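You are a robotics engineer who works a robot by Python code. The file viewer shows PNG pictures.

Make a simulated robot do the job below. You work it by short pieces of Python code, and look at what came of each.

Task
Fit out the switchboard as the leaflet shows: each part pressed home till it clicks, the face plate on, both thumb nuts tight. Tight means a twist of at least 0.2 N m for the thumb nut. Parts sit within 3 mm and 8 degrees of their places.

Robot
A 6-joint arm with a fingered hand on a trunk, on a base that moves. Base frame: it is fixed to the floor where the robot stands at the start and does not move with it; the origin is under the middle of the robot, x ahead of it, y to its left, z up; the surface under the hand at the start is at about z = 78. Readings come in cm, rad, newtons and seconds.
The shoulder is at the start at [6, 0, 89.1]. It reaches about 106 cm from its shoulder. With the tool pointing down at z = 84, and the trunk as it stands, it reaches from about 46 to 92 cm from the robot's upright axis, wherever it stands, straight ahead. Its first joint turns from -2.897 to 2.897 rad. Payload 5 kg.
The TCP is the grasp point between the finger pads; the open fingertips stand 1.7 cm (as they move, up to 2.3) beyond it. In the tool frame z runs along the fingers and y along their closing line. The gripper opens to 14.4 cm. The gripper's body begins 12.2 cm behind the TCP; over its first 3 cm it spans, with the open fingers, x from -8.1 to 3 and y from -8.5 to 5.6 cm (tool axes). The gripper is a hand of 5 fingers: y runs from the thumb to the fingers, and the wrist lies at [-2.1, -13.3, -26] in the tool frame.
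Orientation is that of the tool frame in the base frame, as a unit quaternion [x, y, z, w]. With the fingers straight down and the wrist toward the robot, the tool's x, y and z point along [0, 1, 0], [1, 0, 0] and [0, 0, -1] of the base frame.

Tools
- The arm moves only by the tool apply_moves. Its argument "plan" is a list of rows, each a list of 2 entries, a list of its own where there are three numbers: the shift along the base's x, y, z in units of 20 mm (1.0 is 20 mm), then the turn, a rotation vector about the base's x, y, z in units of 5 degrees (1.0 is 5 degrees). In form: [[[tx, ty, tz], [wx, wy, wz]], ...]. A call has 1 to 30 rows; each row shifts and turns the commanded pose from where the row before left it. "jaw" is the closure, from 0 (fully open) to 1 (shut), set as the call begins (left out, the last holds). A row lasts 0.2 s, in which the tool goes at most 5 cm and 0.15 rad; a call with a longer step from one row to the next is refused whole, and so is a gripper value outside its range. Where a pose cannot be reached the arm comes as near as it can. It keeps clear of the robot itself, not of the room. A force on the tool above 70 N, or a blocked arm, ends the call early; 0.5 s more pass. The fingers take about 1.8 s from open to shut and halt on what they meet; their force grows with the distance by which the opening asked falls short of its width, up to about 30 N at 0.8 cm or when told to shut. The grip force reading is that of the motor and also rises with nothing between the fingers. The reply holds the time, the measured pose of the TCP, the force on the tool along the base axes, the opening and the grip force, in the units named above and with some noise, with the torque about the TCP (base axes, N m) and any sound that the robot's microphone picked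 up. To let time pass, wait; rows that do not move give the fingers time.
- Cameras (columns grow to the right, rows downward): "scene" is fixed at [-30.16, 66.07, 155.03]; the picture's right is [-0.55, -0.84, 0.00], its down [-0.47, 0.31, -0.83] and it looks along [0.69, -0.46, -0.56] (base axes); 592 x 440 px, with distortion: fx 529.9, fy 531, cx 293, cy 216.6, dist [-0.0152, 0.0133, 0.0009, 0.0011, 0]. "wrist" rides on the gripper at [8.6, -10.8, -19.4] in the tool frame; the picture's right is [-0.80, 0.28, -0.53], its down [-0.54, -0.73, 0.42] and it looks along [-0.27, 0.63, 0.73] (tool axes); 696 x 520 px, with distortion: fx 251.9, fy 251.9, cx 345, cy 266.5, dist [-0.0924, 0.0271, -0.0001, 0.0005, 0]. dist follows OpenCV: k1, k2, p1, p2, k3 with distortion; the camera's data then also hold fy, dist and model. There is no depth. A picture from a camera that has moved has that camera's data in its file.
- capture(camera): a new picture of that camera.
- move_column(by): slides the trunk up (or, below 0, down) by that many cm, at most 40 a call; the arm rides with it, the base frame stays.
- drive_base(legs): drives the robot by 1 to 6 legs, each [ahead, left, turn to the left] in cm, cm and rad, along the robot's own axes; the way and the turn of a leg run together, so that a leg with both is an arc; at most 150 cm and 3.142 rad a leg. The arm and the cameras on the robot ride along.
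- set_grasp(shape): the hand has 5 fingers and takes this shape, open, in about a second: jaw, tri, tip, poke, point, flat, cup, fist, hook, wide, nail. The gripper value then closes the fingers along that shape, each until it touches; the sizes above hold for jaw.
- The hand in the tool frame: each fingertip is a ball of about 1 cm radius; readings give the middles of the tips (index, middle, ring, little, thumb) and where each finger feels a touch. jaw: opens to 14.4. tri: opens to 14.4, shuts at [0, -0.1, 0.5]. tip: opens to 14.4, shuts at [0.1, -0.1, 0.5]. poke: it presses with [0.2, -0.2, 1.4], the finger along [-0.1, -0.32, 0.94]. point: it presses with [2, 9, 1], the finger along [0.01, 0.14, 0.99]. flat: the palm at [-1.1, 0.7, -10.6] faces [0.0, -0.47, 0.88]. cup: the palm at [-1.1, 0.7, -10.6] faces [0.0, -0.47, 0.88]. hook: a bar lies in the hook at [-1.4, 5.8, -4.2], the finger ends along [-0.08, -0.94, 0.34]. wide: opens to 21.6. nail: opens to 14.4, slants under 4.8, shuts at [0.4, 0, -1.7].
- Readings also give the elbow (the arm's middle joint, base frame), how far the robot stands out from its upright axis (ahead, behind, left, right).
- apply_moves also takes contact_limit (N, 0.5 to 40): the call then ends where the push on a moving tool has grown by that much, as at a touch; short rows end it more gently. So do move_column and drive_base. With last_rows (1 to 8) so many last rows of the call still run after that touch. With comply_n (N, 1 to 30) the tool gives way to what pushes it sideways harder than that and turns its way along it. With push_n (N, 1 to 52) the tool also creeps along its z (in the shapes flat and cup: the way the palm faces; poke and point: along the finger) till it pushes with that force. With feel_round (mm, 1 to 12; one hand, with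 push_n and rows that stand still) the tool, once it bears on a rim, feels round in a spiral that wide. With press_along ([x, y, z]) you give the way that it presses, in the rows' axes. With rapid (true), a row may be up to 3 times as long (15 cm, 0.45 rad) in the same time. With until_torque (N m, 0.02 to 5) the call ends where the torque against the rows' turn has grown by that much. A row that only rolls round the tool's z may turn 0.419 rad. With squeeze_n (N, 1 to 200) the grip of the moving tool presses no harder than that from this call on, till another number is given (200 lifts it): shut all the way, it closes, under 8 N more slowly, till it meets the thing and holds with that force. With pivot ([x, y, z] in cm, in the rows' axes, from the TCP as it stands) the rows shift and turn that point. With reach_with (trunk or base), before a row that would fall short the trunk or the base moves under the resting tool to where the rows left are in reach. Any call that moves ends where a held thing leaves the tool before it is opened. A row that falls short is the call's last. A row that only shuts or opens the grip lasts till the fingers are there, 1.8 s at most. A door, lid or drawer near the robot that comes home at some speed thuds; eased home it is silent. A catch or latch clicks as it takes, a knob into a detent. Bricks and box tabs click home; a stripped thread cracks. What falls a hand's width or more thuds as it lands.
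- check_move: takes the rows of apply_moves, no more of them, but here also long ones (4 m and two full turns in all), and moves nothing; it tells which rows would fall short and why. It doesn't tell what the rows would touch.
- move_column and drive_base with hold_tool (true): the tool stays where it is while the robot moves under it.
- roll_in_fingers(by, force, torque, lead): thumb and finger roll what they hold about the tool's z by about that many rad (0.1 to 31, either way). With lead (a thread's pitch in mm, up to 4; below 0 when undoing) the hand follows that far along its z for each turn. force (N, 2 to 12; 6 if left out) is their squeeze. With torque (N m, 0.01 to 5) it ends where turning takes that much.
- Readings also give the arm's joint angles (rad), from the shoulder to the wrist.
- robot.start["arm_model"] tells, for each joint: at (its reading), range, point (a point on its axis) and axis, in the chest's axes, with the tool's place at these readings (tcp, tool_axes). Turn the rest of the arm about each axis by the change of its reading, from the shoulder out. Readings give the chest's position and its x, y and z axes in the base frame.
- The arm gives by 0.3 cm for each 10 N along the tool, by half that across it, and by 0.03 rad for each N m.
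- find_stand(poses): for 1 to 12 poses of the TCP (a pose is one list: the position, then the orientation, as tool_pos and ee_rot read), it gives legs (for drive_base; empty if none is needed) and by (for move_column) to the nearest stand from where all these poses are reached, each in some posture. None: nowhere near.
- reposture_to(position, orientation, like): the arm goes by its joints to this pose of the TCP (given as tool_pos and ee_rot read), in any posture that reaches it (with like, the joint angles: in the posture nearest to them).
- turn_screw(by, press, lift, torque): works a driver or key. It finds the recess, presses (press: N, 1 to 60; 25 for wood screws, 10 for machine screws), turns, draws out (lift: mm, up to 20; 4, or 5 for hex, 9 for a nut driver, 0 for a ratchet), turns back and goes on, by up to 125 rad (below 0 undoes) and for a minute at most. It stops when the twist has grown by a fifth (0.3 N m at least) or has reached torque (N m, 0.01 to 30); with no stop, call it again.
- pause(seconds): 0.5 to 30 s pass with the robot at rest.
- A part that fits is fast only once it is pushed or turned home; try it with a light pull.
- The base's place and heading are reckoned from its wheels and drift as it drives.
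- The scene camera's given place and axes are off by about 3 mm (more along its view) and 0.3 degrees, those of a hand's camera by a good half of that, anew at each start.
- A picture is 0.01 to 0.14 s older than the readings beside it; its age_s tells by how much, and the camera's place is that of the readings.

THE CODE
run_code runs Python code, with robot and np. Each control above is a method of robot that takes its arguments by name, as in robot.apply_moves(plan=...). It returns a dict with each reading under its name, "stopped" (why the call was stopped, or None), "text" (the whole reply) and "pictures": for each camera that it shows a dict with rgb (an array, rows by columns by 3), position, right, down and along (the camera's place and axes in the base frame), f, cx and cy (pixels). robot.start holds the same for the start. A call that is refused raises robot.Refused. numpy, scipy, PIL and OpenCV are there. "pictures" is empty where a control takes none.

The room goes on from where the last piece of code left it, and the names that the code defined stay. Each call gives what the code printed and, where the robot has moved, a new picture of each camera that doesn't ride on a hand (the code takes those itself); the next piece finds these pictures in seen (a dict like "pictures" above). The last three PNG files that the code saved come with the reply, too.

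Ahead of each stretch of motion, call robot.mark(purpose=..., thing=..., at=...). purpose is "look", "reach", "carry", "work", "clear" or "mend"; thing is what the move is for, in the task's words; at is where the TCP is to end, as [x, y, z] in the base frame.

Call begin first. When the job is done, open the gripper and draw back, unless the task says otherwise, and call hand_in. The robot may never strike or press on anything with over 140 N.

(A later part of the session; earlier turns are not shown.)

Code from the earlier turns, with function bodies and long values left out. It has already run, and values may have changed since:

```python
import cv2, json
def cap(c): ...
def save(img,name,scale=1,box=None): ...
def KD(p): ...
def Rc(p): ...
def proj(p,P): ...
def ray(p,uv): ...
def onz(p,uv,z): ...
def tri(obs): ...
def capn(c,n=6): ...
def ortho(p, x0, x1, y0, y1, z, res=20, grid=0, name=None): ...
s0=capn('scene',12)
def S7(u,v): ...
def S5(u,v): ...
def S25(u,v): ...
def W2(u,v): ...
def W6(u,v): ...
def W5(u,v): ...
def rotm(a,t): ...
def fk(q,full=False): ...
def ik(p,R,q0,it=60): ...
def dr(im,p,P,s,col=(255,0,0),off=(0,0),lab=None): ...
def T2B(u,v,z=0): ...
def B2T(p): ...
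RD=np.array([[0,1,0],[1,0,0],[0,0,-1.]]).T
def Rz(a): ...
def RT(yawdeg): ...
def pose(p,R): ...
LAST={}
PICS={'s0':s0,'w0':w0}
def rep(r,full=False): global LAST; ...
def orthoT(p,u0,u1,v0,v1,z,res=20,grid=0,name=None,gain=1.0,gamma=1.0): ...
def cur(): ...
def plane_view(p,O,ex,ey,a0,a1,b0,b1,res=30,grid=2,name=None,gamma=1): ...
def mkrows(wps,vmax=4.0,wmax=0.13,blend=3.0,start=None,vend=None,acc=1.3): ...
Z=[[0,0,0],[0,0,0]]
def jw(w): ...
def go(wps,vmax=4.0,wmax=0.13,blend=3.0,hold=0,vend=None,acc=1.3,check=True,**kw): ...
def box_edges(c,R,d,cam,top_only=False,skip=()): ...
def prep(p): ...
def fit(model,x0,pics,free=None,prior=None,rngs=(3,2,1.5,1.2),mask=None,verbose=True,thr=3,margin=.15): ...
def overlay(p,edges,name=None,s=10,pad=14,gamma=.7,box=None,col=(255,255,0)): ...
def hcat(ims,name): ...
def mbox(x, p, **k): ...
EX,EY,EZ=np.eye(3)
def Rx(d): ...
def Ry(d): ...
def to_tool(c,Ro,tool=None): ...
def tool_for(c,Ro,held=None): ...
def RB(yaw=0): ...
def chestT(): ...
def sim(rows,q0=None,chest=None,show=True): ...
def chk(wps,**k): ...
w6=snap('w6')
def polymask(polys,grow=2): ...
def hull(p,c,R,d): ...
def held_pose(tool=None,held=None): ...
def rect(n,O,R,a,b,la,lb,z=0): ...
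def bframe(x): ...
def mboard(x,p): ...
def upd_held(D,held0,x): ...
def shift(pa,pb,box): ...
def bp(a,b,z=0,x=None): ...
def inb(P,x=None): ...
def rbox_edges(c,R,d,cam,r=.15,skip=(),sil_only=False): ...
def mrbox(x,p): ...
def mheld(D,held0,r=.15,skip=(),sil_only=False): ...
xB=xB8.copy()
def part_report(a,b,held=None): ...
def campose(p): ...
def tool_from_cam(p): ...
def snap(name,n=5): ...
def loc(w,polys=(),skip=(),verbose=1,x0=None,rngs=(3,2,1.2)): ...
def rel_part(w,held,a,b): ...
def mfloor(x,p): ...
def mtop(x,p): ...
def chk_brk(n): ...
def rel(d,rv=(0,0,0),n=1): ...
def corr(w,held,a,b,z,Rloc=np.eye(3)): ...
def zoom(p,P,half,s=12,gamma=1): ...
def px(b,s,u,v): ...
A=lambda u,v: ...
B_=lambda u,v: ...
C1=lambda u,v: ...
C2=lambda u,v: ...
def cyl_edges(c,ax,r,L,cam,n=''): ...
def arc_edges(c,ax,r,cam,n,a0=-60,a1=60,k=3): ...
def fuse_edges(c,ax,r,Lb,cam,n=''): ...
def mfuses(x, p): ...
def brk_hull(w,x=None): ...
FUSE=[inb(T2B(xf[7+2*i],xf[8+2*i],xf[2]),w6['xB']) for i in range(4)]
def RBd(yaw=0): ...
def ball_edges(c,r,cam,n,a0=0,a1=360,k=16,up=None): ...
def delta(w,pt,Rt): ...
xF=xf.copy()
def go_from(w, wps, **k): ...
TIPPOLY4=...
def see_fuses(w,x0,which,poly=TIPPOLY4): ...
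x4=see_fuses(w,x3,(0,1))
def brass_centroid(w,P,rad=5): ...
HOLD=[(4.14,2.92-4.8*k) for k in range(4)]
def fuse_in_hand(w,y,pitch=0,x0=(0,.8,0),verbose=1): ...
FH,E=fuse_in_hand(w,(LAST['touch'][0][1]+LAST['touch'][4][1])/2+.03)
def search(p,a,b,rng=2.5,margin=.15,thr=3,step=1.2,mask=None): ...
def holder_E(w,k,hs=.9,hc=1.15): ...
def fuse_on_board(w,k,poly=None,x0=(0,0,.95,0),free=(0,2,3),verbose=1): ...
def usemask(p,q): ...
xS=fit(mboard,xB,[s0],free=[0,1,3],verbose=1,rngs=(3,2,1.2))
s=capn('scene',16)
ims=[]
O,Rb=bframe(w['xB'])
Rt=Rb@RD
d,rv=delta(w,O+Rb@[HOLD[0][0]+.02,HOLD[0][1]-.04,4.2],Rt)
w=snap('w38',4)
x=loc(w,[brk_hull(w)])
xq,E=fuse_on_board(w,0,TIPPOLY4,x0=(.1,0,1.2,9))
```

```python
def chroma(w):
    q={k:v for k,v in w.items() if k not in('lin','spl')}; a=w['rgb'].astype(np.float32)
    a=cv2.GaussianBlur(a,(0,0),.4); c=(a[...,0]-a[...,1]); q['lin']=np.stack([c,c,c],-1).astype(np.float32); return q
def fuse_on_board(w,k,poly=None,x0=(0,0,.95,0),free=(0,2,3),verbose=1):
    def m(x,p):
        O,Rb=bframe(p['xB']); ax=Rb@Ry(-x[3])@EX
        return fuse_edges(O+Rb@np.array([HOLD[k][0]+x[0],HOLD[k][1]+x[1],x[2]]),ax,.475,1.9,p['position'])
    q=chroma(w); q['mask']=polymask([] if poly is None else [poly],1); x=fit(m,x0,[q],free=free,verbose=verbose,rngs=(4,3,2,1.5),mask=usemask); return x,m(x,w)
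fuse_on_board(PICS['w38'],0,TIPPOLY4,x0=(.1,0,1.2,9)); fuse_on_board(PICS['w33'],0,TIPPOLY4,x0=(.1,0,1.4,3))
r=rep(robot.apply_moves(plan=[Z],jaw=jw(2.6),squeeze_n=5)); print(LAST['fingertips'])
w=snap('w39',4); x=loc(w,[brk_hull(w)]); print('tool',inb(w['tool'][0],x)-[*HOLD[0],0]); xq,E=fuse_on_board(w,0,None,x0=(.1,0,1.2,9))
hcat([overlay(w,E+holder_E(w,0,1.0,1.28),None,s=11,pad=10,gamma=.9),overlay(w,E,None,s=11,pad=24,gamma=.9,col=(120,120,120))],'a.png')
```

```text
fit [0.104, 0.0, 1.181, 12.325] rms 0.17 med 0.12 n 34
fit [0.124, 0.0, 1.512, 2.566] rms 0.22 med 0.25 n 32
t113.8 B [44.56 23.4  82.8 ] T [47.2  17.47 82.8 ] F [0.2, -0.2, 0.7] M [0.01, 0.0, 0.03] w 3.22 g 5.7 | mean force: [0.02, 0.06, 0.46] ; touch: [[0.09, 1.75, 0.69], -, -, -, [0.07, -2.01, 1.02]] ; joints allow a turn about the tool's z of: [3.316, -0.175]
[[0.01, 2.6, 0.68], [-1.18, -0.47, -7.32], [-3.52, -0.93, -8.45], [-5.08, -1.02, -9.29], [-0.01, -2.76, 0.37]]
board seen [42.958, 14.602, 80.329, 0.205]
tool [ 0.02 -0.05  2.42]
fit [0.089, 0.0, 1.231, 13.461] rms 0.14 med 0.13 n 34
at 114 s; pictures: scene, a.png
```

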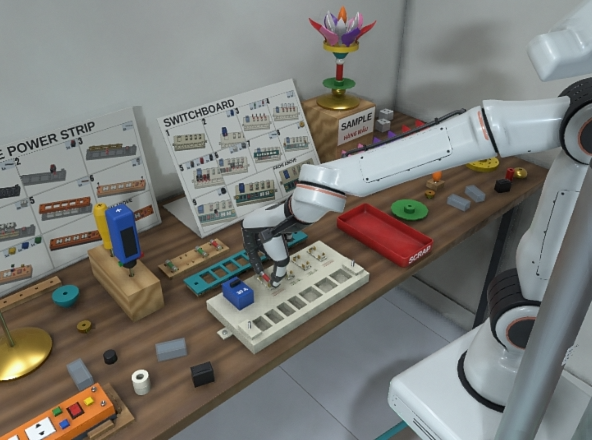

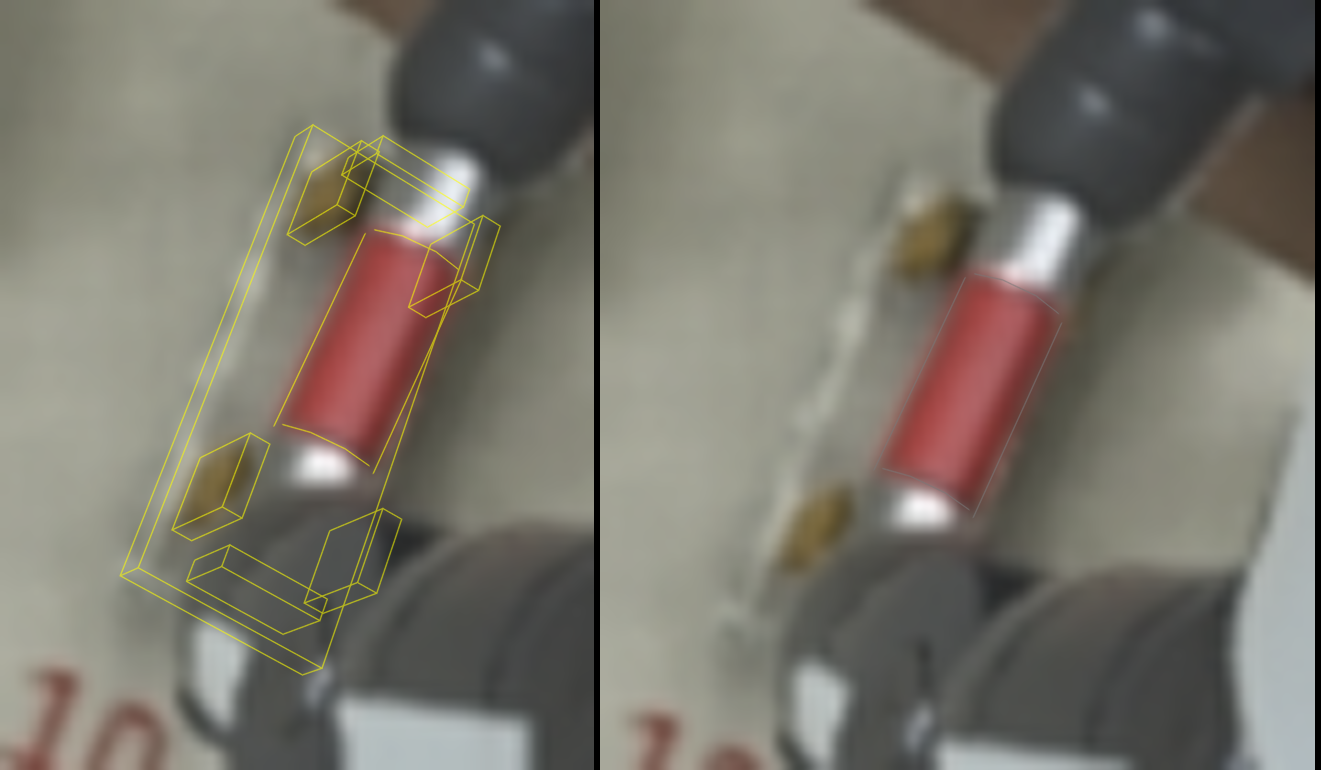

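```python
r=rep(robot.apply_moves(plan=rel(T2B(-.2,0,0),n=2)+[Z]*3,push_n=3,press_along=[0,0,-1])); print(LAST['fingertips'])
w=snap('w40',4); x=loc(w,[brk_hull(w)]); print('tool',inb(w['tool'][0],x)-[*HOLD[0],0]); xq,E=fuse_on_board(w,0,None,x0=(0,0,1.1,9))
hcat([overlay(w,E+holder_E(w,0,1.0,1.28),None,s=11,pad=10,gamma=.9),overlay(w,E,None,s=11,pad=24,gamma=.9,col=(120,120,120))],'a.png')
```

```text
t115.0 B [44.35 23.37 82.77] T [46.99 17.46 82.77] F [3.4, -0.1, 3.6] M [0.02, 0.03, 0.02] w 2.77 g 5.2 | mean force: [3.23, 0.46, 3.57] ; touch: [[0.01, 1.91, 0.77], -, -, -, [0.01, -1.99, 1.08]] ; joints allow a turn about the tool's z of: [3.316, -0.175]
[[0.0, 2.73, 0.59], [-1.16, -0.44, -8.09], [-3.63, -0.69, -9.14], [-5.19, -0.81, -9.83], [0.02, -2.66, 0.38]]
board seen [43.058, 14.518, 80.284, 0.208]
tool [-0.12 -0.02  2.41]
fit [0.096, 0.0, 1.152, 11.731] rms 0.19 med 0.13 n 34
at 115 s; pictures: scene, a.png
```

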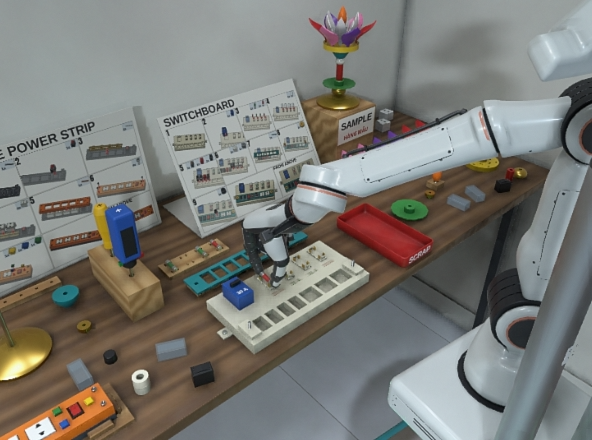

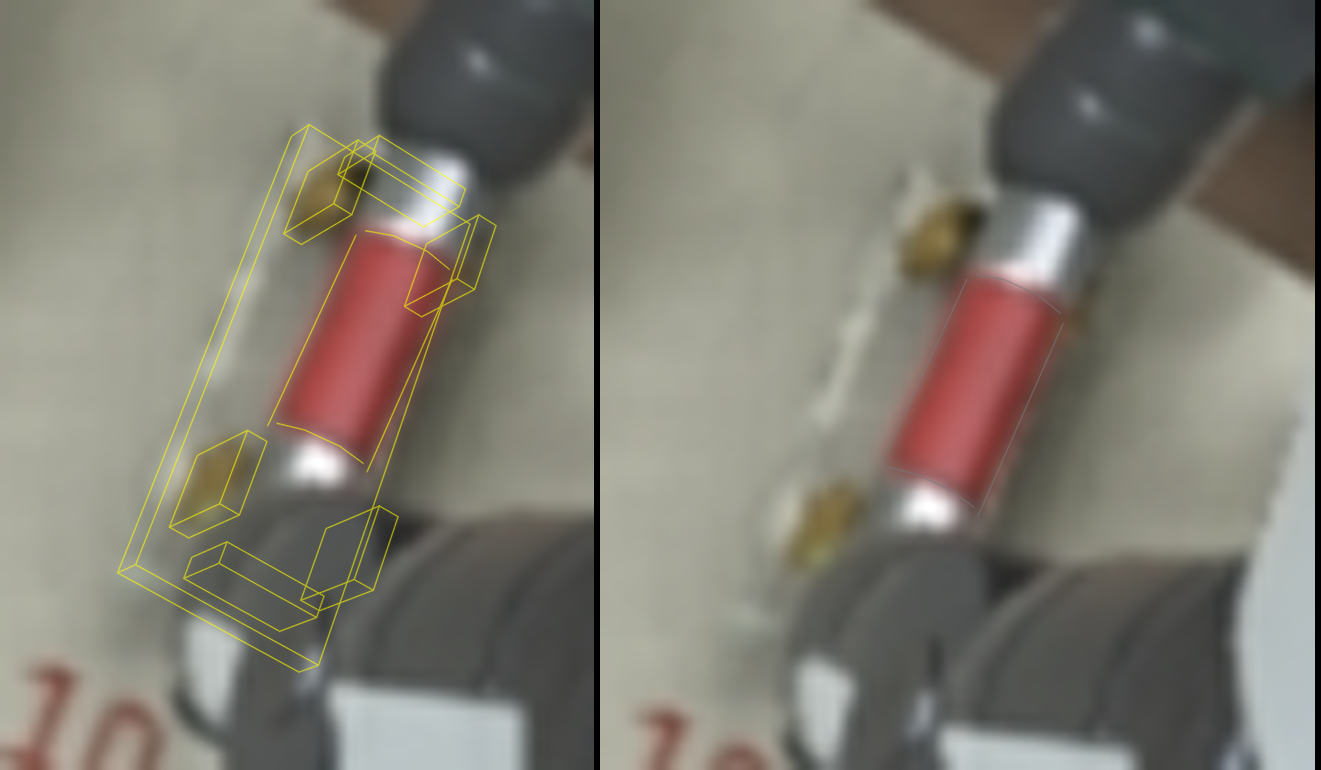

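```python
def full_fuse(c,ax,cam,L=3.8):
    return fuse_edges(c,ax,.475,1.9,cam)+arc_edges(c+ax*L/2,ax,.515,cam,'e',-90,90,6)+arc_edges(c-ax*L/2,ax,.515,cam,'f',-180,180,12)
w=PICS['w38']; x=(0.104,0,1.181,12.3); O,Rb=bframe(w['xB']); c=O+Rb@np.array([HOLD[0][0]+x[0],HOLD[0][1],x[2]])
im1=overlay(w,full_fuse(c,Rb@Ry(-x[3])@EX,w['position']),None,s=16,pad=6,gamma=.8)
w=PICS['w29']; im2=overlay(w,full_fuse(T2B(x4[7],x4[8],79.43),RB(.3)[:,0],w['position']),None,s=16,pad=6,gamma=.7)
w=PICS['w22']; x22=fit(mfuses,xF,[dict(chroma(w),fi=(3,))],free=[13,14],verbose=1); im3=overlay(w,full_fuse(T2B(x22[13],x22[14],79.43),RB(.3)[:,0],w['position']),None,s=14,pad=6,gamma=.7)
hcat([im1,im2,im3],'a.png')
O,Rb=bframe(w6['xB'])
hcat([plane_view(w6,O+Rb@[*HOLD[k],1.0],-Rb[:,1],-Rb[:,0],-1.5,1.5,-3,3,150,.5,None,1.5) for k in range(3)],'b.png')
```

```text
fit [0.0, 0.0, 79.433, 0.45, 0.0, 0.472, 1.871, 66.4, 29.52, 66.39, 25.58, 66.4, 21.57, 66.472, 17.577] rms 0.29 med 0.21 n 36
at 115 s; pictures: b.png
```

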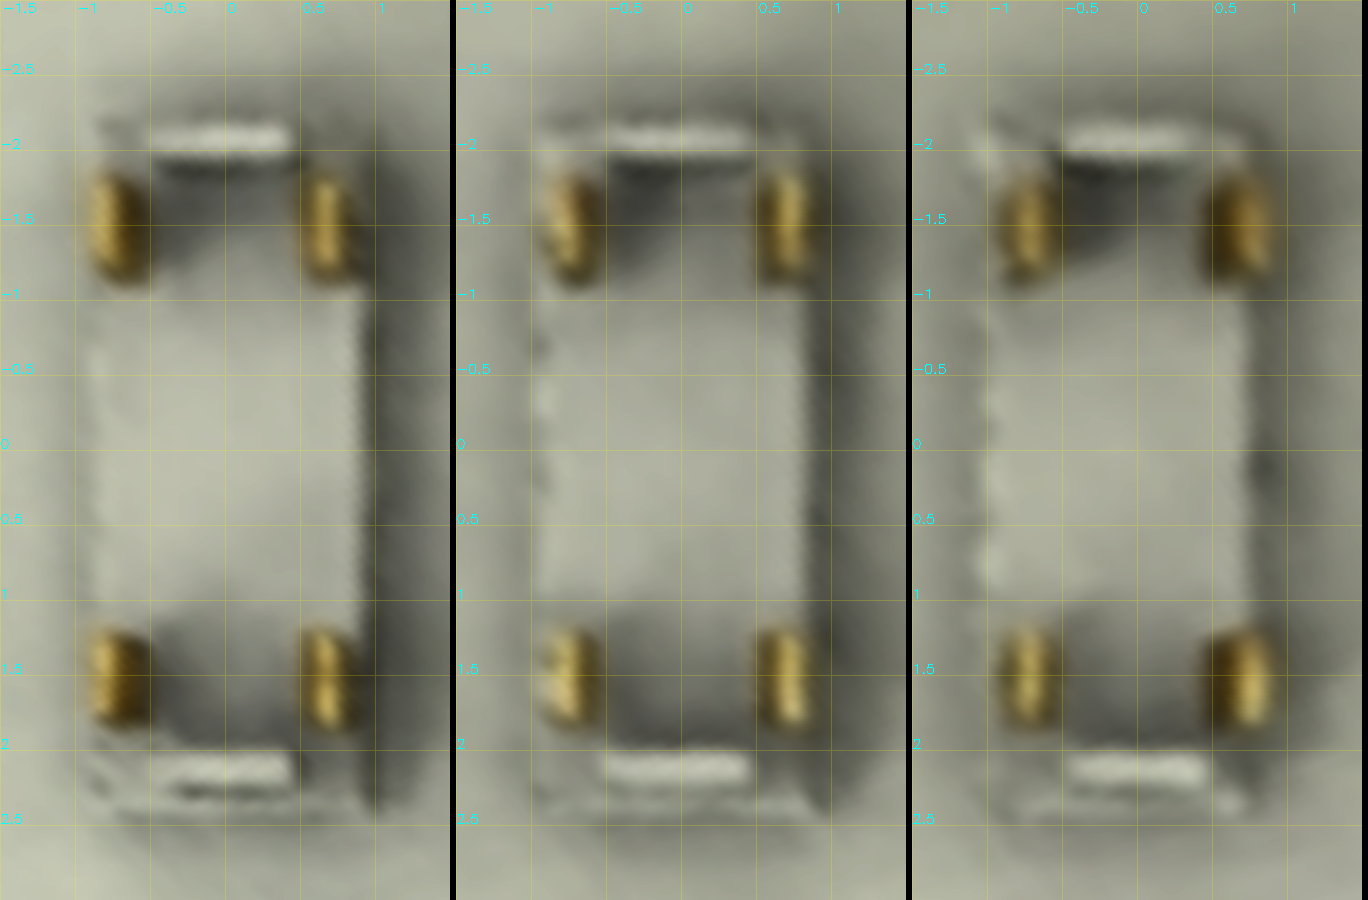

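View /workdir/runs/start0/a.png

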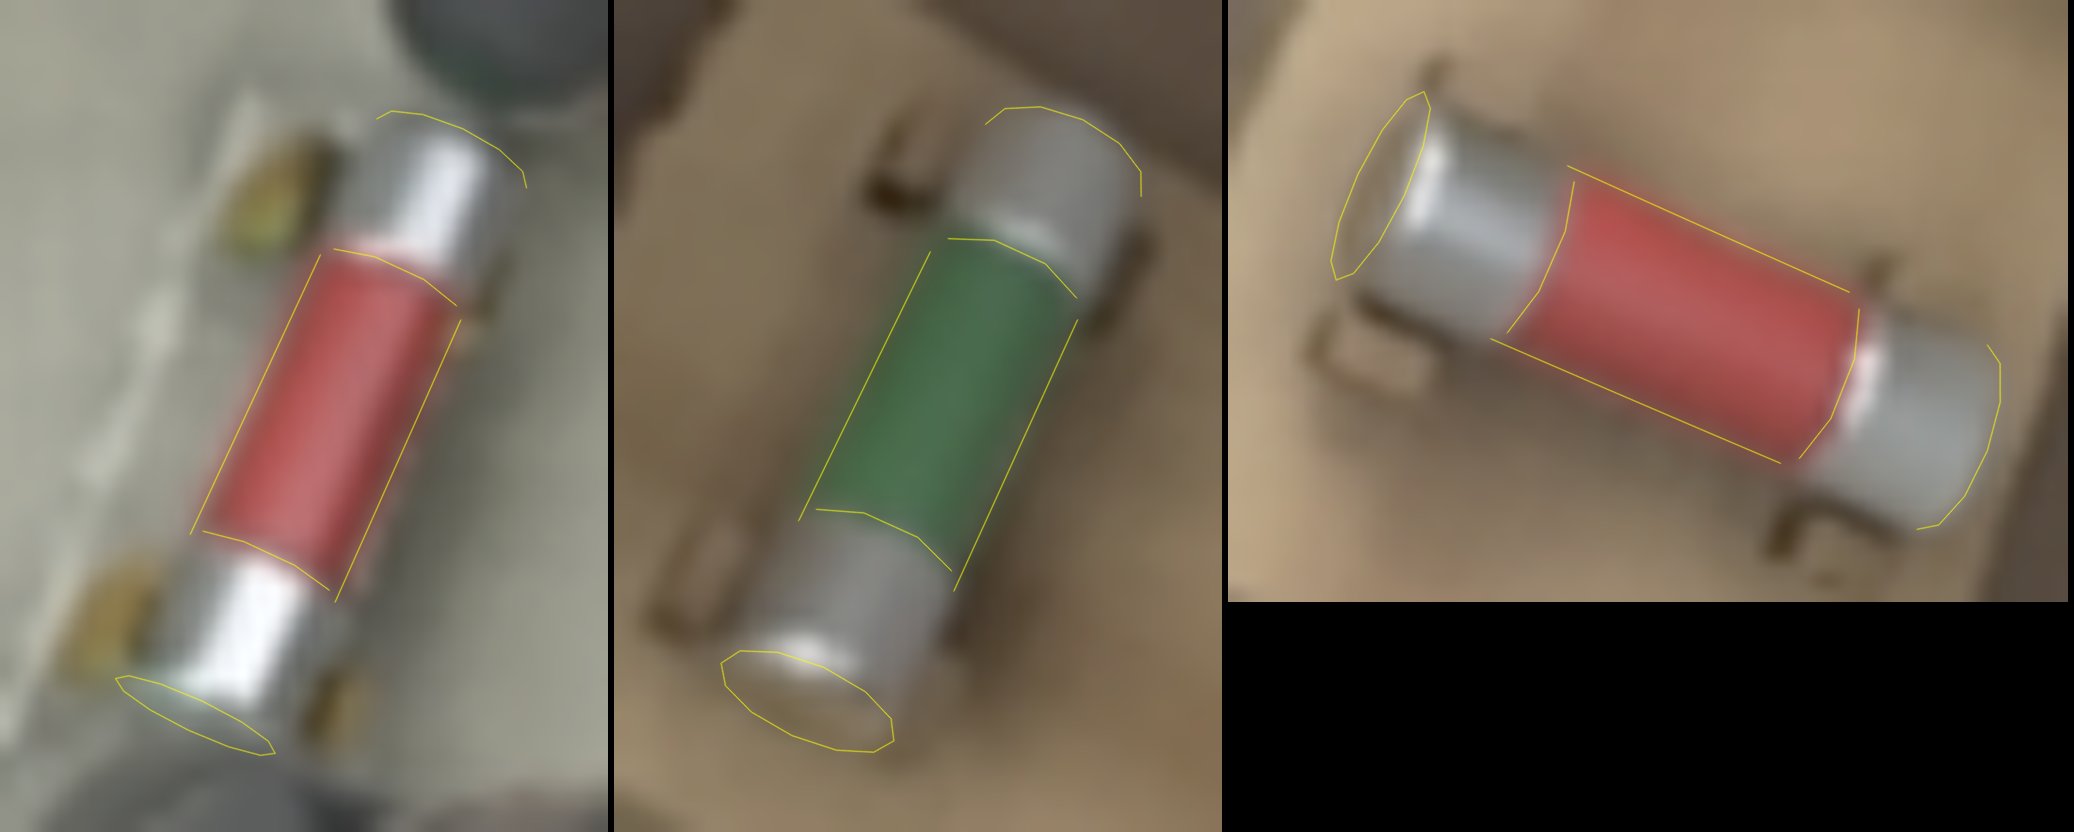

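```python
HOLD=[(4.11,2.94),(4.11,-1.87),(4.11,-6.68),(4.11,-11.48)]
YB=.11
r=rep(robot.apply_moves(plan=rel([0,0,.4],n=2)+[Z])); print(LAST['fingertips'])
w=snap('w41',4); x=loc(w,[brk_hull(w)]); print('tool',inb(w['tool'][0],x)-[*HOLD[0],0]); xq,E=fuse_on_board(w,0,None,x0=(0,0,1.3,11))
hcat([overlay(w,E+holder_E(w,0,1.0,1.28),None,s=11,pad=10,gamma=.9),overlay(w,E,None,s=11,pad=24,gamma=.9,col=(120,120,120))],'a.png')
```

```text
t116.1 B [44.38 23.55 83.08] T [47.04 17.64 83.08] F [3.2, -1.3, 1.5] M [-0.04, -0.04, -0.02] w 3.16 g 4.4 | touch: [[0.08, 1.79, 0.83], -, -, -, [-0.05, -2.03, 1.34]] ; joints allow a turn about the tool's z of: [3.316, -0.175]
[[-0.04, 2.48, 0.58], [-1.25, -0.57, -7.73], [-3.42, -0.81, -8.96], [-5.23, -0.87, -9.64], [-0.03, -2.38, 0.29]]
board seen [43.083, 14.627, 80.334, 0.185]
tool [-0.12  0.01  2.79]
fit [-0.018, 0.0, 1.373, 9.199] rms 0.38 med 0.13 n 34
at 116 s; pictures: scene, a.png
```

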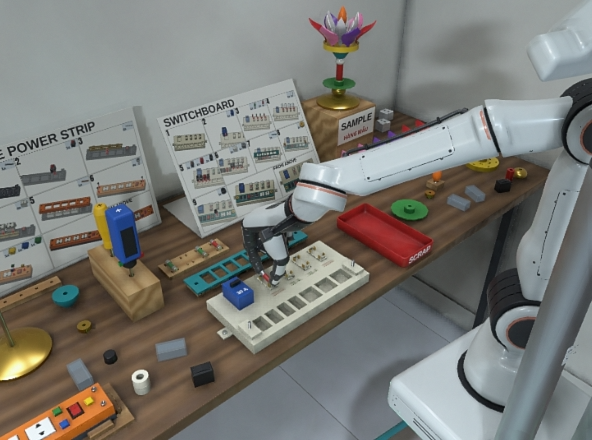

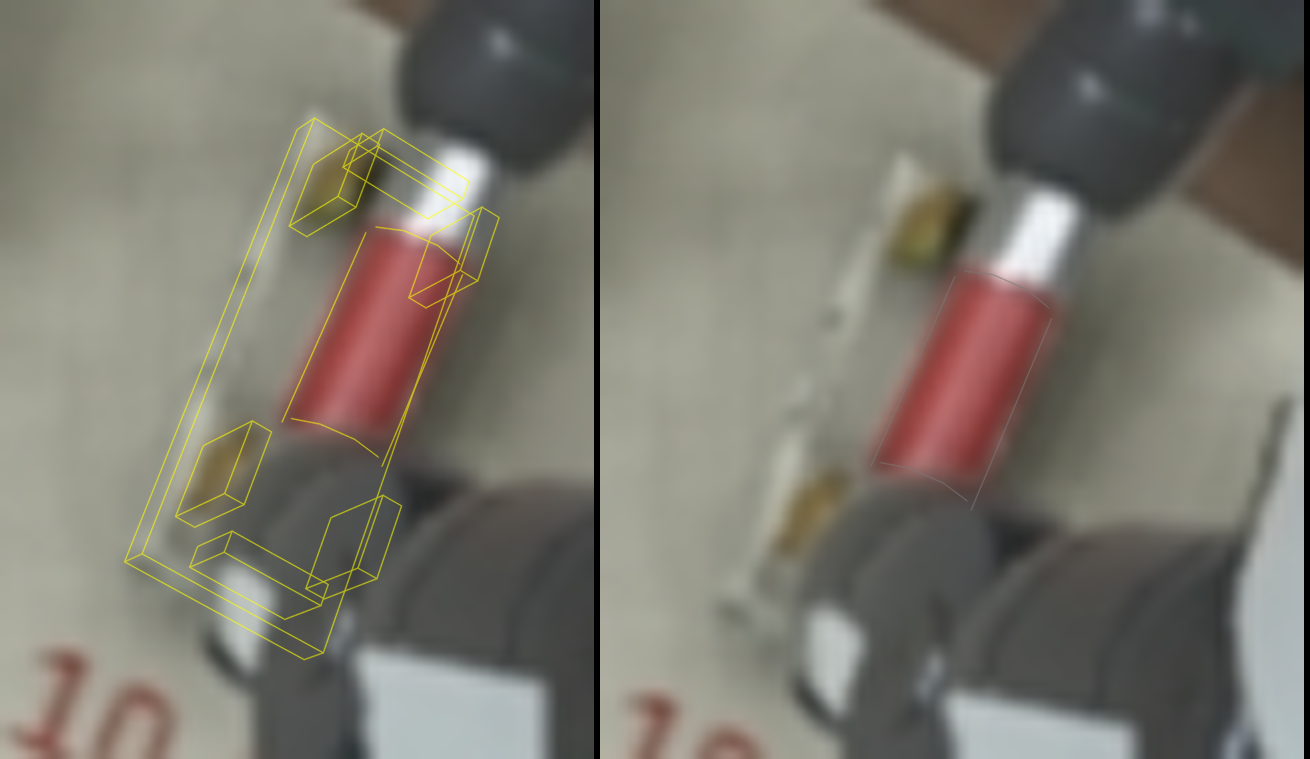

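```python
r=rep(robot.apply_moves(plan=[Z],jaw=jw(4.2),squeeze_n=200))
w=snap('w42',4); x=loc(w,[brk_hull(w)]); print('tool',inb(w['tool'][0],x)-[*HOLD[0],0]); xq,E=fuse_on_board(w,0,None,x0=(0,0,1.1,5))
hcat([overlay(w,E+holder_E(w,0,1.0,1.28),None,s=11,pad=10,gamma=.9),overlay(w,E,None,s=11,pad=24,gamma=.9,col=(120,120,120))],'a.png')
```

```text
t117.2 B [44.34 23.43 83.05] T [46.99 17.52 83.05] F [0.9, 0.5, -0.5] M [-0.01, -0.01, -0.02] w 4.53 g 0.1 | mean force: [1.37, 0.16, 0.69] ; joints allow a turn about the tool's z of: [3.316, -0.175]
board seen [42.988, 14.673, 80.345, 0.165]
tool [-0.22  0.    2.69]
fit [-0.01, 0.0, 1.304, 16.526] rms 0.20 med 0.14 n 34
at 117 s; pictures: scene, a.png
```

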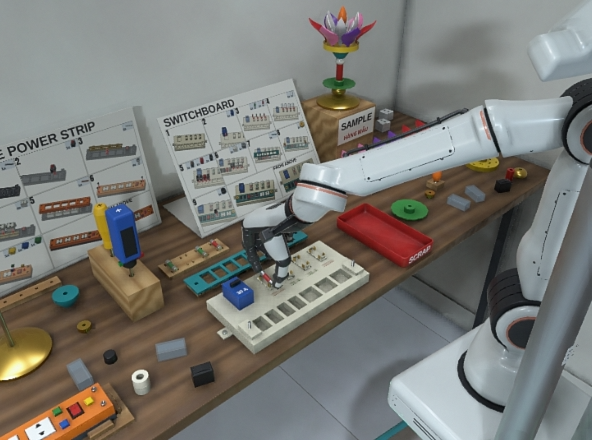

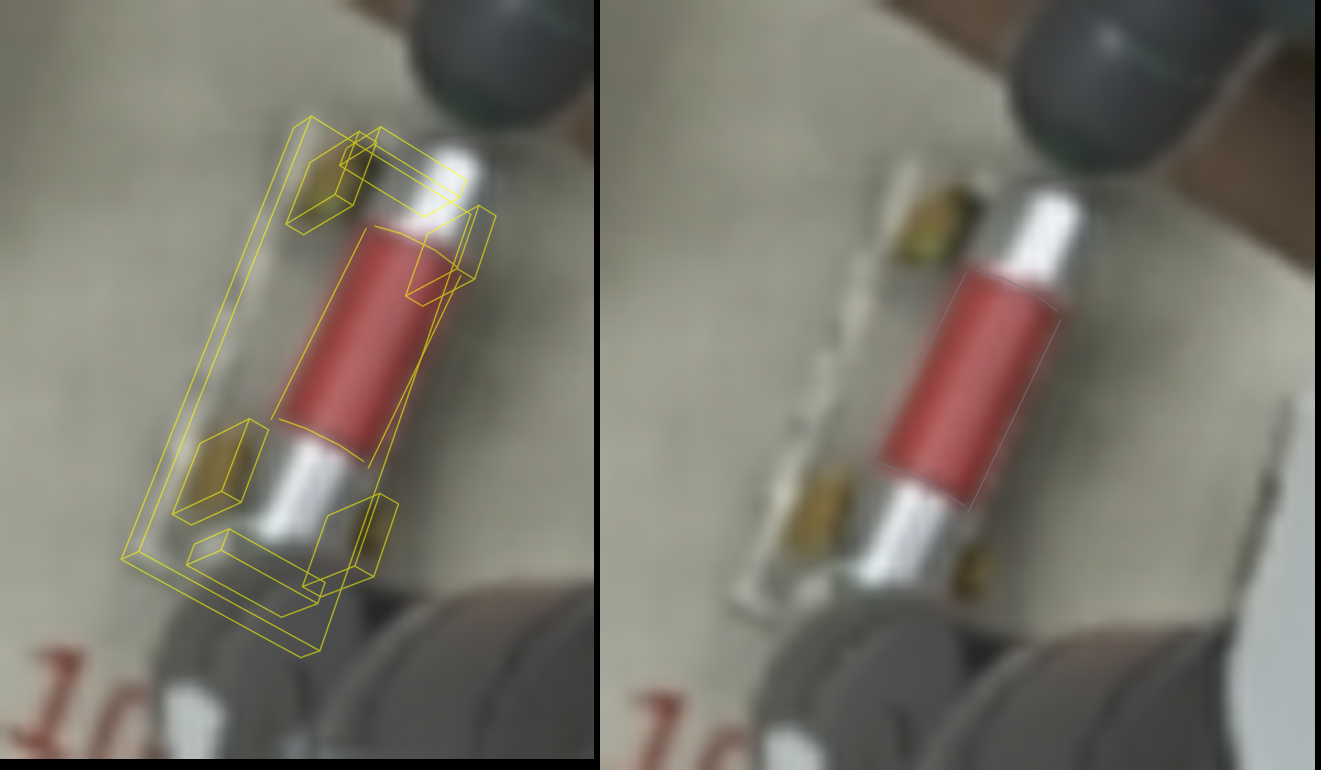

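```python
w=PICS['w42']; O,Rb=bframe(w['xB']); Rt=Rb@RD
robot.mark(purpose='work',thing='fuse',at=bp(*HOLD[0],3.0).tolist())
d,rv=delta(w,O+Rb@[HOLD[0][0]-.2,HOLD[0][1]-.15,4.5],Rt); print(d,rv)
r=rep(robot.apply_moves(plan=rel([0,0,d[2]],n=2)))
r=rep(robot.apply_moves(plan=rel(d*[1,1,0],rv,1)+[Z]*3,jaw=1.0,squeeze_n=10))
r=rep(robot.apply_moves(plan=[Z]*8,push_n=12,press_along=[0,0,-1])); print(LAST['fingertips'])
w=snap('w43',3); x=loc(w,[brk_hull(w)]); print('tool',inb(w['tool'][0],x)-[*HOLD[0],0])
s=capn('scene',4)
hcat([overlay(w,holder_E(w,0,1.0,1.28),None,s=11,pad=20,gamma=.9),zoom(s,bp(*HOLD[0],1.5),(22,22),18)[0]],'a.png')
```

```text
[ 0.04 -0.15  1.81] [-0.08 -0.    0.04]
t118.1 B [44.31 23.35 84.86] T [46.95 17.45 84.86] F [0.5, 1.0, 0.6] M [-0.03, -0.01, 0.04] w 4.49 g 0.0 | joints allow a turn about the tool's z of: [3.491, -0.349]
t119.4 B [44.32 23.14 84.81] T [46.93 17.24 84.81] F [0.3, 0.4, -0.6] M [-0.04, -0.03, 0.01] w 2.0 g 0.0 | mean force: [0.25, -0.26, -0.07] ; joints allow a turn about the tool's z of: [3.491, -0.349]
t121.6 B [44.54 23.38 83.47] T [47.18 17.45 83.47] F [-0.2, 1.0, 12.3] M [0.0, 0.2, -0.03] w 0.0 g 10.2 | mean force: [-0.64, 0.23, 7.73] ; touch: [-, -, -, -, [0.13, -1.15, 1.35]] ; joints allow a turn about the tool's z of: [3.316, -0.175] ; heard: snap
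[[0.27, 0.59, 0.58], [-1.38, -0.49, -7.3], [-3.47, -0.92, -8.46], [-5.11, -1.11, -9.38], [0.05, -1.19, 0.51]]
board seen [43.198, 14.642, 80.473, 0.138]
tool [-0.13 -0.09  3.17]
at 122 s; pictures: scene, a.png
```

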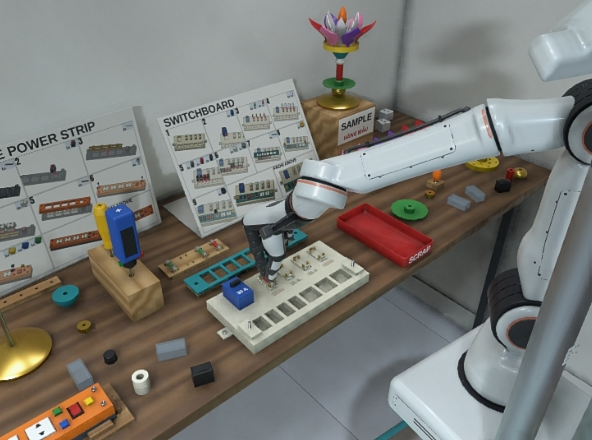

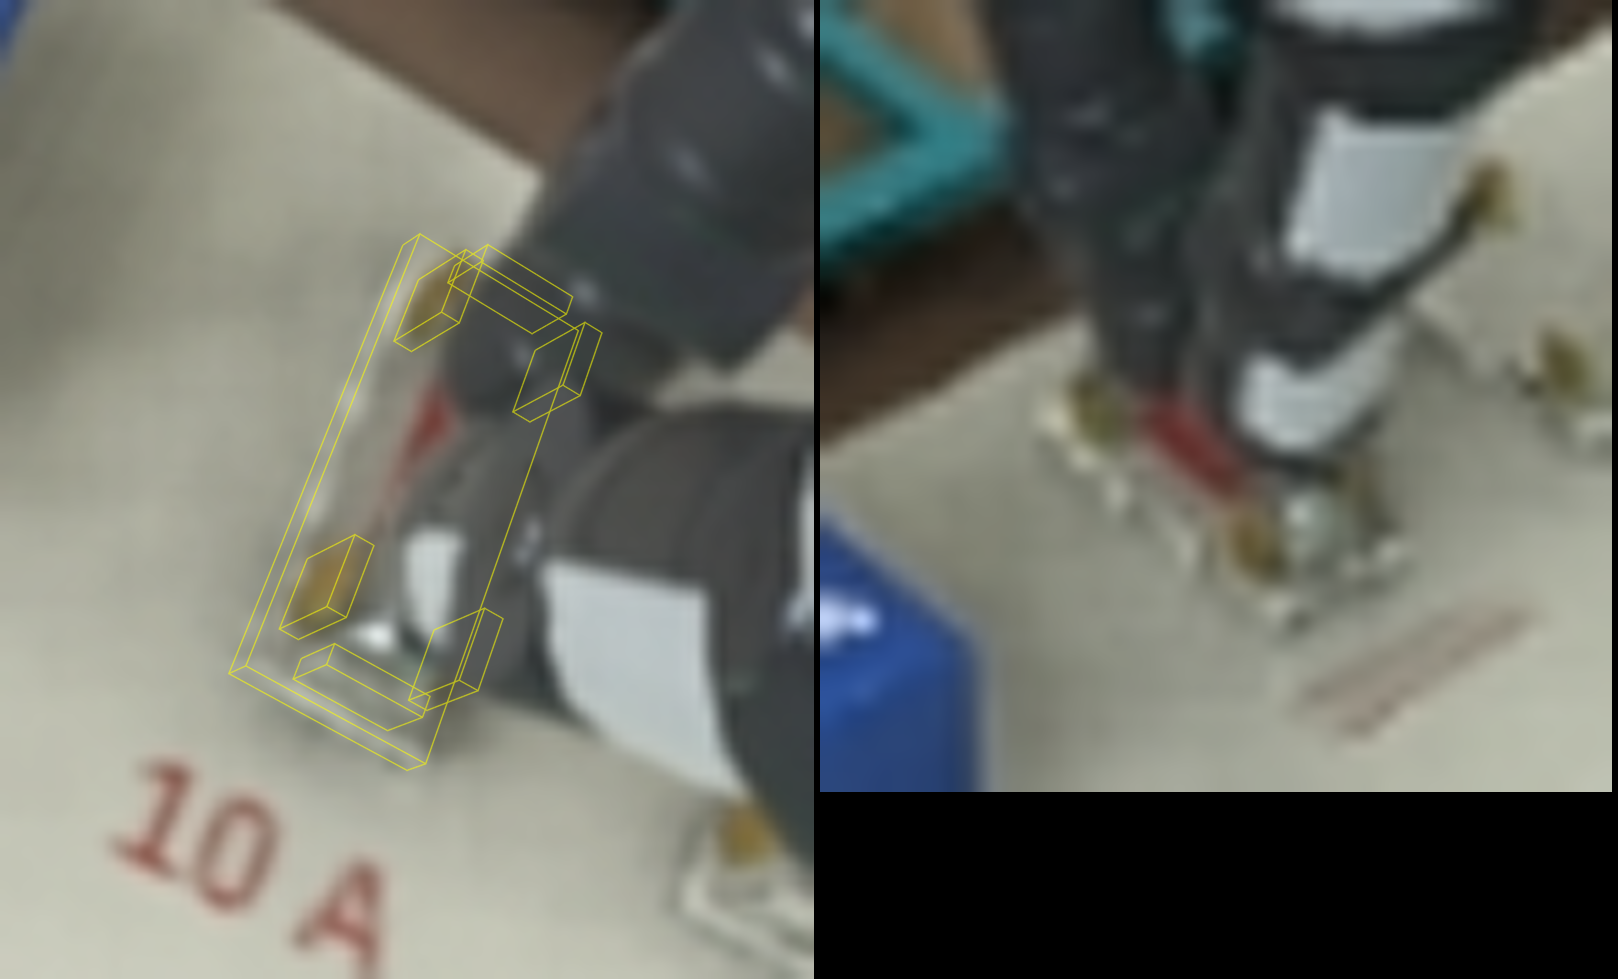

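```python
PINC=np.array([.03,.03,.5])
def upd_board(w):
    xB[:4]=.5*xB[:4]+.5*w['xB'][:4]
xB[:4]=[43.07,14.58,80.34,.17]
def fuse_hover(i,name):
    p,R=cur(); Rt=RBd(0); fc=bp(*FUSE[i]); pt=fc+[0,0,2.7]-Rt@PINC
    robot.mark(purpose='reach',thing='fuse',at=(pt-[0,0,2.1]).tolist())
    go([(p+[0,0,3.5],R),(pt+T2B(-1.5,-.5,2.2),Rt),(pt,Rt)],jaw=jw(4.3),squeeze_n=200,vmax=3.6)
    w=snap(name); return w,see_fuse(w,i)
def see_fuse(w,i,c0=None,show='a.png'):
    c0=B2T(bp(*FUSE[i])) if c0 is None else c0
    def m(x,p): return fuse_edges(T2B(x[0],x[1],79.43),RB(.3)[:,0],.475,1.9,p['position'])
    q=chroma(w); q['mask']=polymask([TIPPOLY4],1)
    x=fit(m,c0[:2],[q],mask=usemask,rngs=(5,3,2,1.5)); c=T2B(x[0],x[1],79.43); p,R=w['tool']; print('fuse in tool',R.T@(c-p))
    if show: overlay(w,m(x,w),show,s=9,pad=35,gamma=.7)
    return c
w,fc=fuse_hover(0,'w44')
```

```text
t124.5 B [62.07 37.84 82.12] T [66.43 29.53 82.12] F [0.2, 0.9, 0.2] M [-0.08, -0.01, -0.03] w 4.49 g 0.0 | joints allow a turn about the tool's z of: [1.222, -1.92]
fit [66.489, 29.508] rms 0.28 med 0.17 n 32
fuse in tool [-0.    0.11  2.7 ]
at 124 s; pictures: scene, a.png
```

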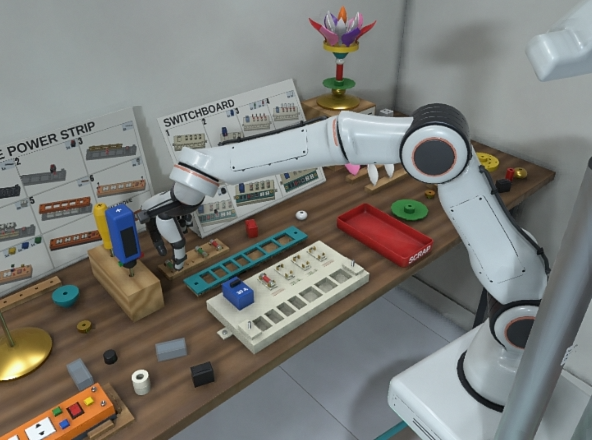

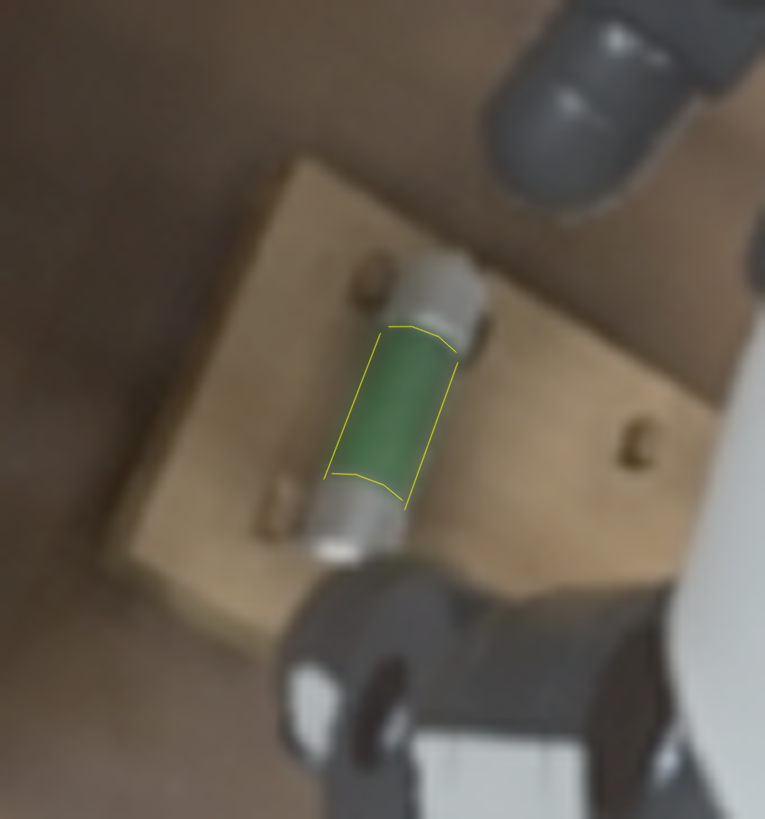

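```python
def fuse_in_hand(w,y,pitch=0,x0=(0,.9,0),verbose=1):
    def m(x,p):
        P,R=p['tool']; ax=Rz(np.radians(x[2]))@Rx(pitch)@EY
        return fuse_edges(P+R@np.array([x[0],y,x[1]]),R@ax,.475,1.9,p['position'])
    q=chroma(w); q['mask']=polymask([],1); x=fit(m,x0,[q],verbose=verbose,rngs=(3,2,1.5))
    return (np.array([x[0],y,x[1]]),Rz(np.radians(x[2]))@Rx(pitch)@RD.T),m(x,w)
def touch_y():
    t=LAST['touch']; return (t[0][1]+t[4][1])/2
def fuse_take(w,fc,k,name):
    global FH
    Rt=RBd(0); d,rv=delta(w,fc+[0,0,.57]-Rt@PINC,Rt)
    rep(robot.apply_moves(plan=rel(d*[1,1,.5],rv,1)+rel(d*[0,0,.5],n=2),contact_limit=3))
    rep(robot.apply_moves(plan=[Z],jaw=1.0,squeeze_n=8))
    t=LAST['touch']; assert t[0] is not None and t[4] is not None and 3.6<t[0][1]-t[4][1]<4.1
    FH=(np.array([0.02,0,.92]),RD.T); p,R=cur()
    pt,Rt=tool_for(bp(*HOLD[k],2.3),bframe(xB)[1],FH)
    robot.mark(purpose='carry',thing='fuse',at=(pt-[0,0,.8]).tolist())
    go([(p+[0,0,4.5],R),(pt+T2B(1,0,2.8),Rt),(pt,Rt)],blend=3,vmax=3.6)
    w=snap(name); loc(w,[brk_hull(w)]); upd_board(w)
    FH,E=fuse_in_hand(w,touch_y()+YB); rel_part(w,FH,*HOLD[k])
    overlay(w,E+holder_E(w,k,1.0,1.28),'a.png',s=11,pad=14,gamma=.9); return w
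w=fuse_take(w,fc,1,'w45')
```

```text
t125.6 B [61.99 37.67 80.46] T [66.33 29.37 80.46] F [0.3, 0.0, -0.3] M [0.01, -0.01, 0.0] w 4.49 g 0.1 | joints allow a turn about the tool's z of: [1.222, -1.92]
t126.9 B [61.98 37.67 80.5 ] T [66.32 29.37 80.5 ] F [-1.0, -0.2, 1.3] M [0.05, -0.02, 0.01] w 3.21 g 8.4 | mean force: [0.13, -0.05, 0.83] ; touch: [[0.04, 1.84, 0.71], -, -, -, [0.02, -1.97, 0.64]] ; joints allow a turn about the tool's z of: [1.222, -1.92]
t129.6 B [45.29 18.68 83.49] T [47.32 12.69 83.49] F [-0.5, -0.7, -0.4] M [-0.01, -0.01, -0.01] w 3.14 g 8.0 | touch: [[0.04, 1.77, 0.55], -, -, -, [-0.05, -2.0, 0.52]] ; joints allow a turn about the tool's z of: [3.491, -0.175]
board seen [43.166, 14.604, 80.261, 0.053]
fit [0.097, 1.048, -0.421] rms 0.37 med 0.36 n 32
part-target [0.06 0.06 2.16] rot [0.02 0.03 0.48]
at 130 s; pictures: scene, a.png
```

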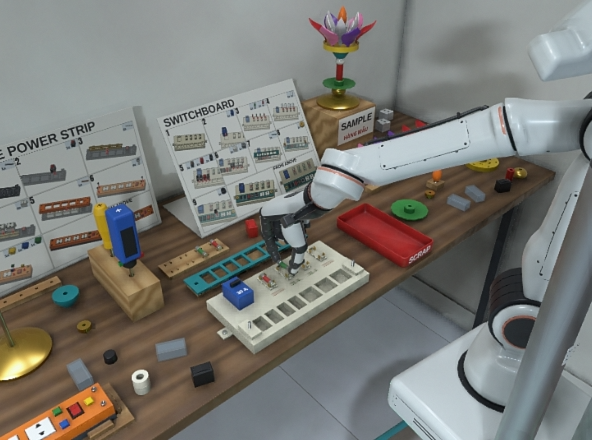

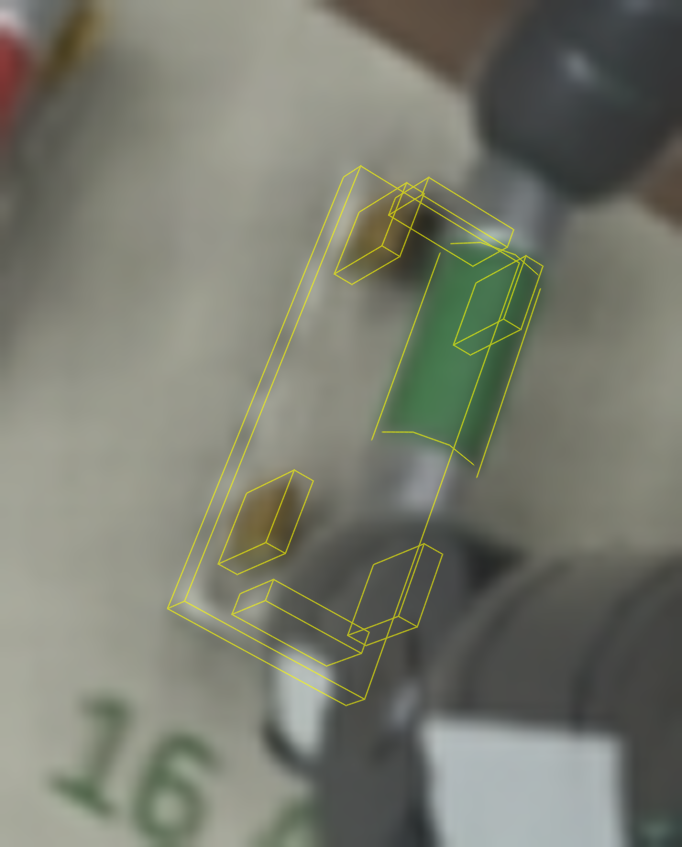

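```python
def fuse_lower(w,k,name):
    global FH
    d,rv=corr(w,FH,HOLD[k][0]-.02,HOLD[k][1],1.9); print(d,rv)
    rep(robot.apply_moves(plan=rel(d,rv,2)+rel([0,0,-1.1],n=5),contact_limit=5))
    w=snap(name,4); loc(w,[brk_hull(w)]); FH,E=fuse_in_hand(w,touch_y()+YB); rel_part(w,FH,*HOLD[k]); print('tool',inb(w['tool'][0],w['xB'])-[*HOLD[k],0])
    xq,E2=fuse_on_board(w,k,None,x0=(0,0,1.3,0))
    overlay(w,E+holder_E(w,k,1.0,1.28),'a.png',s=11,pad=14,gamma=.9); return w
w=fuse_lower(w,1,'w46')
```

```text
[-0.08 -0.07 -0.26] [-0.02 -0.04 -0.48]
t131.7 B [45.25 18.62 82.68] T [47.27 12.64 82.68] F [0.2, -0.5, 1.5] M [0.02, 0.04, 0.03] w 3.14 g 7.6 | touch: [[0.0, 1.73, 0.64], -, -, -, [-0.04, -1.94, 0.62]] ; joints allow a turn about the tool's z of: [3.491, -0.175] ; stopped in row 7: the force on the tool changed by as much as was asked; the commanded pose now lies on the row's line, as far along as the tool got
board seen [43.142, 14.584, 80.311, 0.135]
fit [0.083, 1.047, -2.021] rms 0.31 med 0.22 n 32
part-target [ 0.08 -0.    1.26] rot [0.05 0.17 1.54]
tool [ 0.08 -0.08  2.31]
fit [0.08, 0.0, 1.283, 1.303] rms 0.33 med 0.23 n 32
at 132 s; pictures: scene, a.png
```

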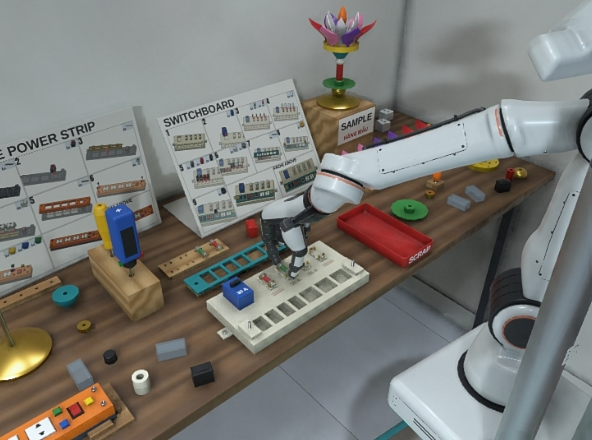

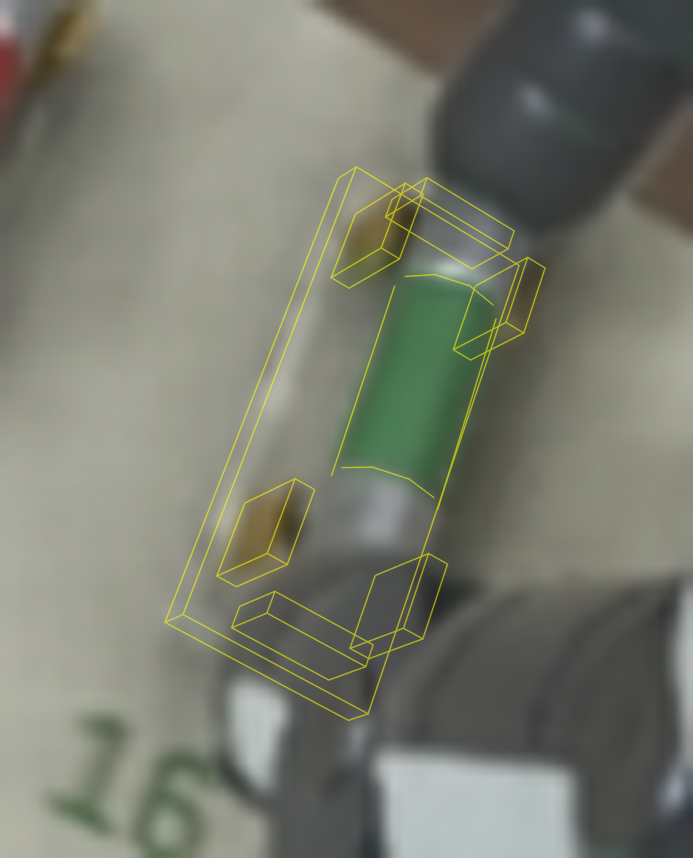

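```python
def fuse_press(w,k,name):
    O,Rb=bframe(w['xB']); Rt=Rb@RD
    robot.mark(purpose='work',thing='fuse',at=bp(*HOLD[k],3.1).tolist())
    rep(robot.apply_moves(plan=[Z],jaw=jw(4.0),squeeze_n=200))
    d,rv=delta(w,O+Rb@[HOLD[k][0],HOLD[k][1]-.15,3.95],Rt)
    rep(robot.apply_moves(plan=rel(d,rv,2)))
    rep(robot.apply_moves(plan=[Z],jaw=1.0,squeeze_n=10))
    r=rep(robot.apply_moves(plan=[Z]*6,push_n=12,press_along=[0,0,-1]))
    w=snap(name,3); x=loc(w,[brk_hull(w)]); print('tool',inb(w['tool'][0],x)-[*HOLD[k],0])
    overlay(w,holder_E(w,k,1.0,1.28),'a.png',s=9,pad=40,gamma=.9); return w
w=fuse_press(w,1,'w47')
```

```text
t133.0 B [45.17 18.77 82.69] T [47.21 12.8  82.69] F [0.2, -0.2, 0.1] M [0.03, 0.02, -0.01] w 3.98 g 0.0 | mean force: [0.31, -0.49, 0.28] ; joints allow a turn about the tool's z of: [3.491, -0.175]
t133.9 B [45.04 18.48 84.36] T [47.05 12.53 84.36] F [-0.2, 0.2, 0.0] M [0.0, -0.03, 0.0] w 3.98 g 0.0 | joints allow a turn about the tool's z of: [3.491, -0.175]
t135.8 B [45.08 18.51 84.39] T [47.09 12.55 84.39] F [0.9, 0.2, 0.0] M [0.0, -0.01, 0.02] w 0.0 g 9.4 | mean force: [-0.03, -0.03, 0.05] ; joints allow a turn about the tool's z of: [3.491, -0.175]
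t137.2 B [45.05 18.78 83.48] T [47.09 12.82 83.48] F [-2.8, -0.6, 12.8] M [-0.01, 0.18, 0.0] w 0.0 g 10.3 | mean force: [-1.2, -0.03, 7.01] ; touch: [-, -, -, -, [0.04, -0.79, 1.12]] ; joints allow a turn about the tool's z of: [3.491, -0.175] ; heard: snap
board seen [43.131, 14.576, 80.419, 0.227]
tool [0.05 0.   3.1 ]
at 137 s; pictures: scene, a.png
```

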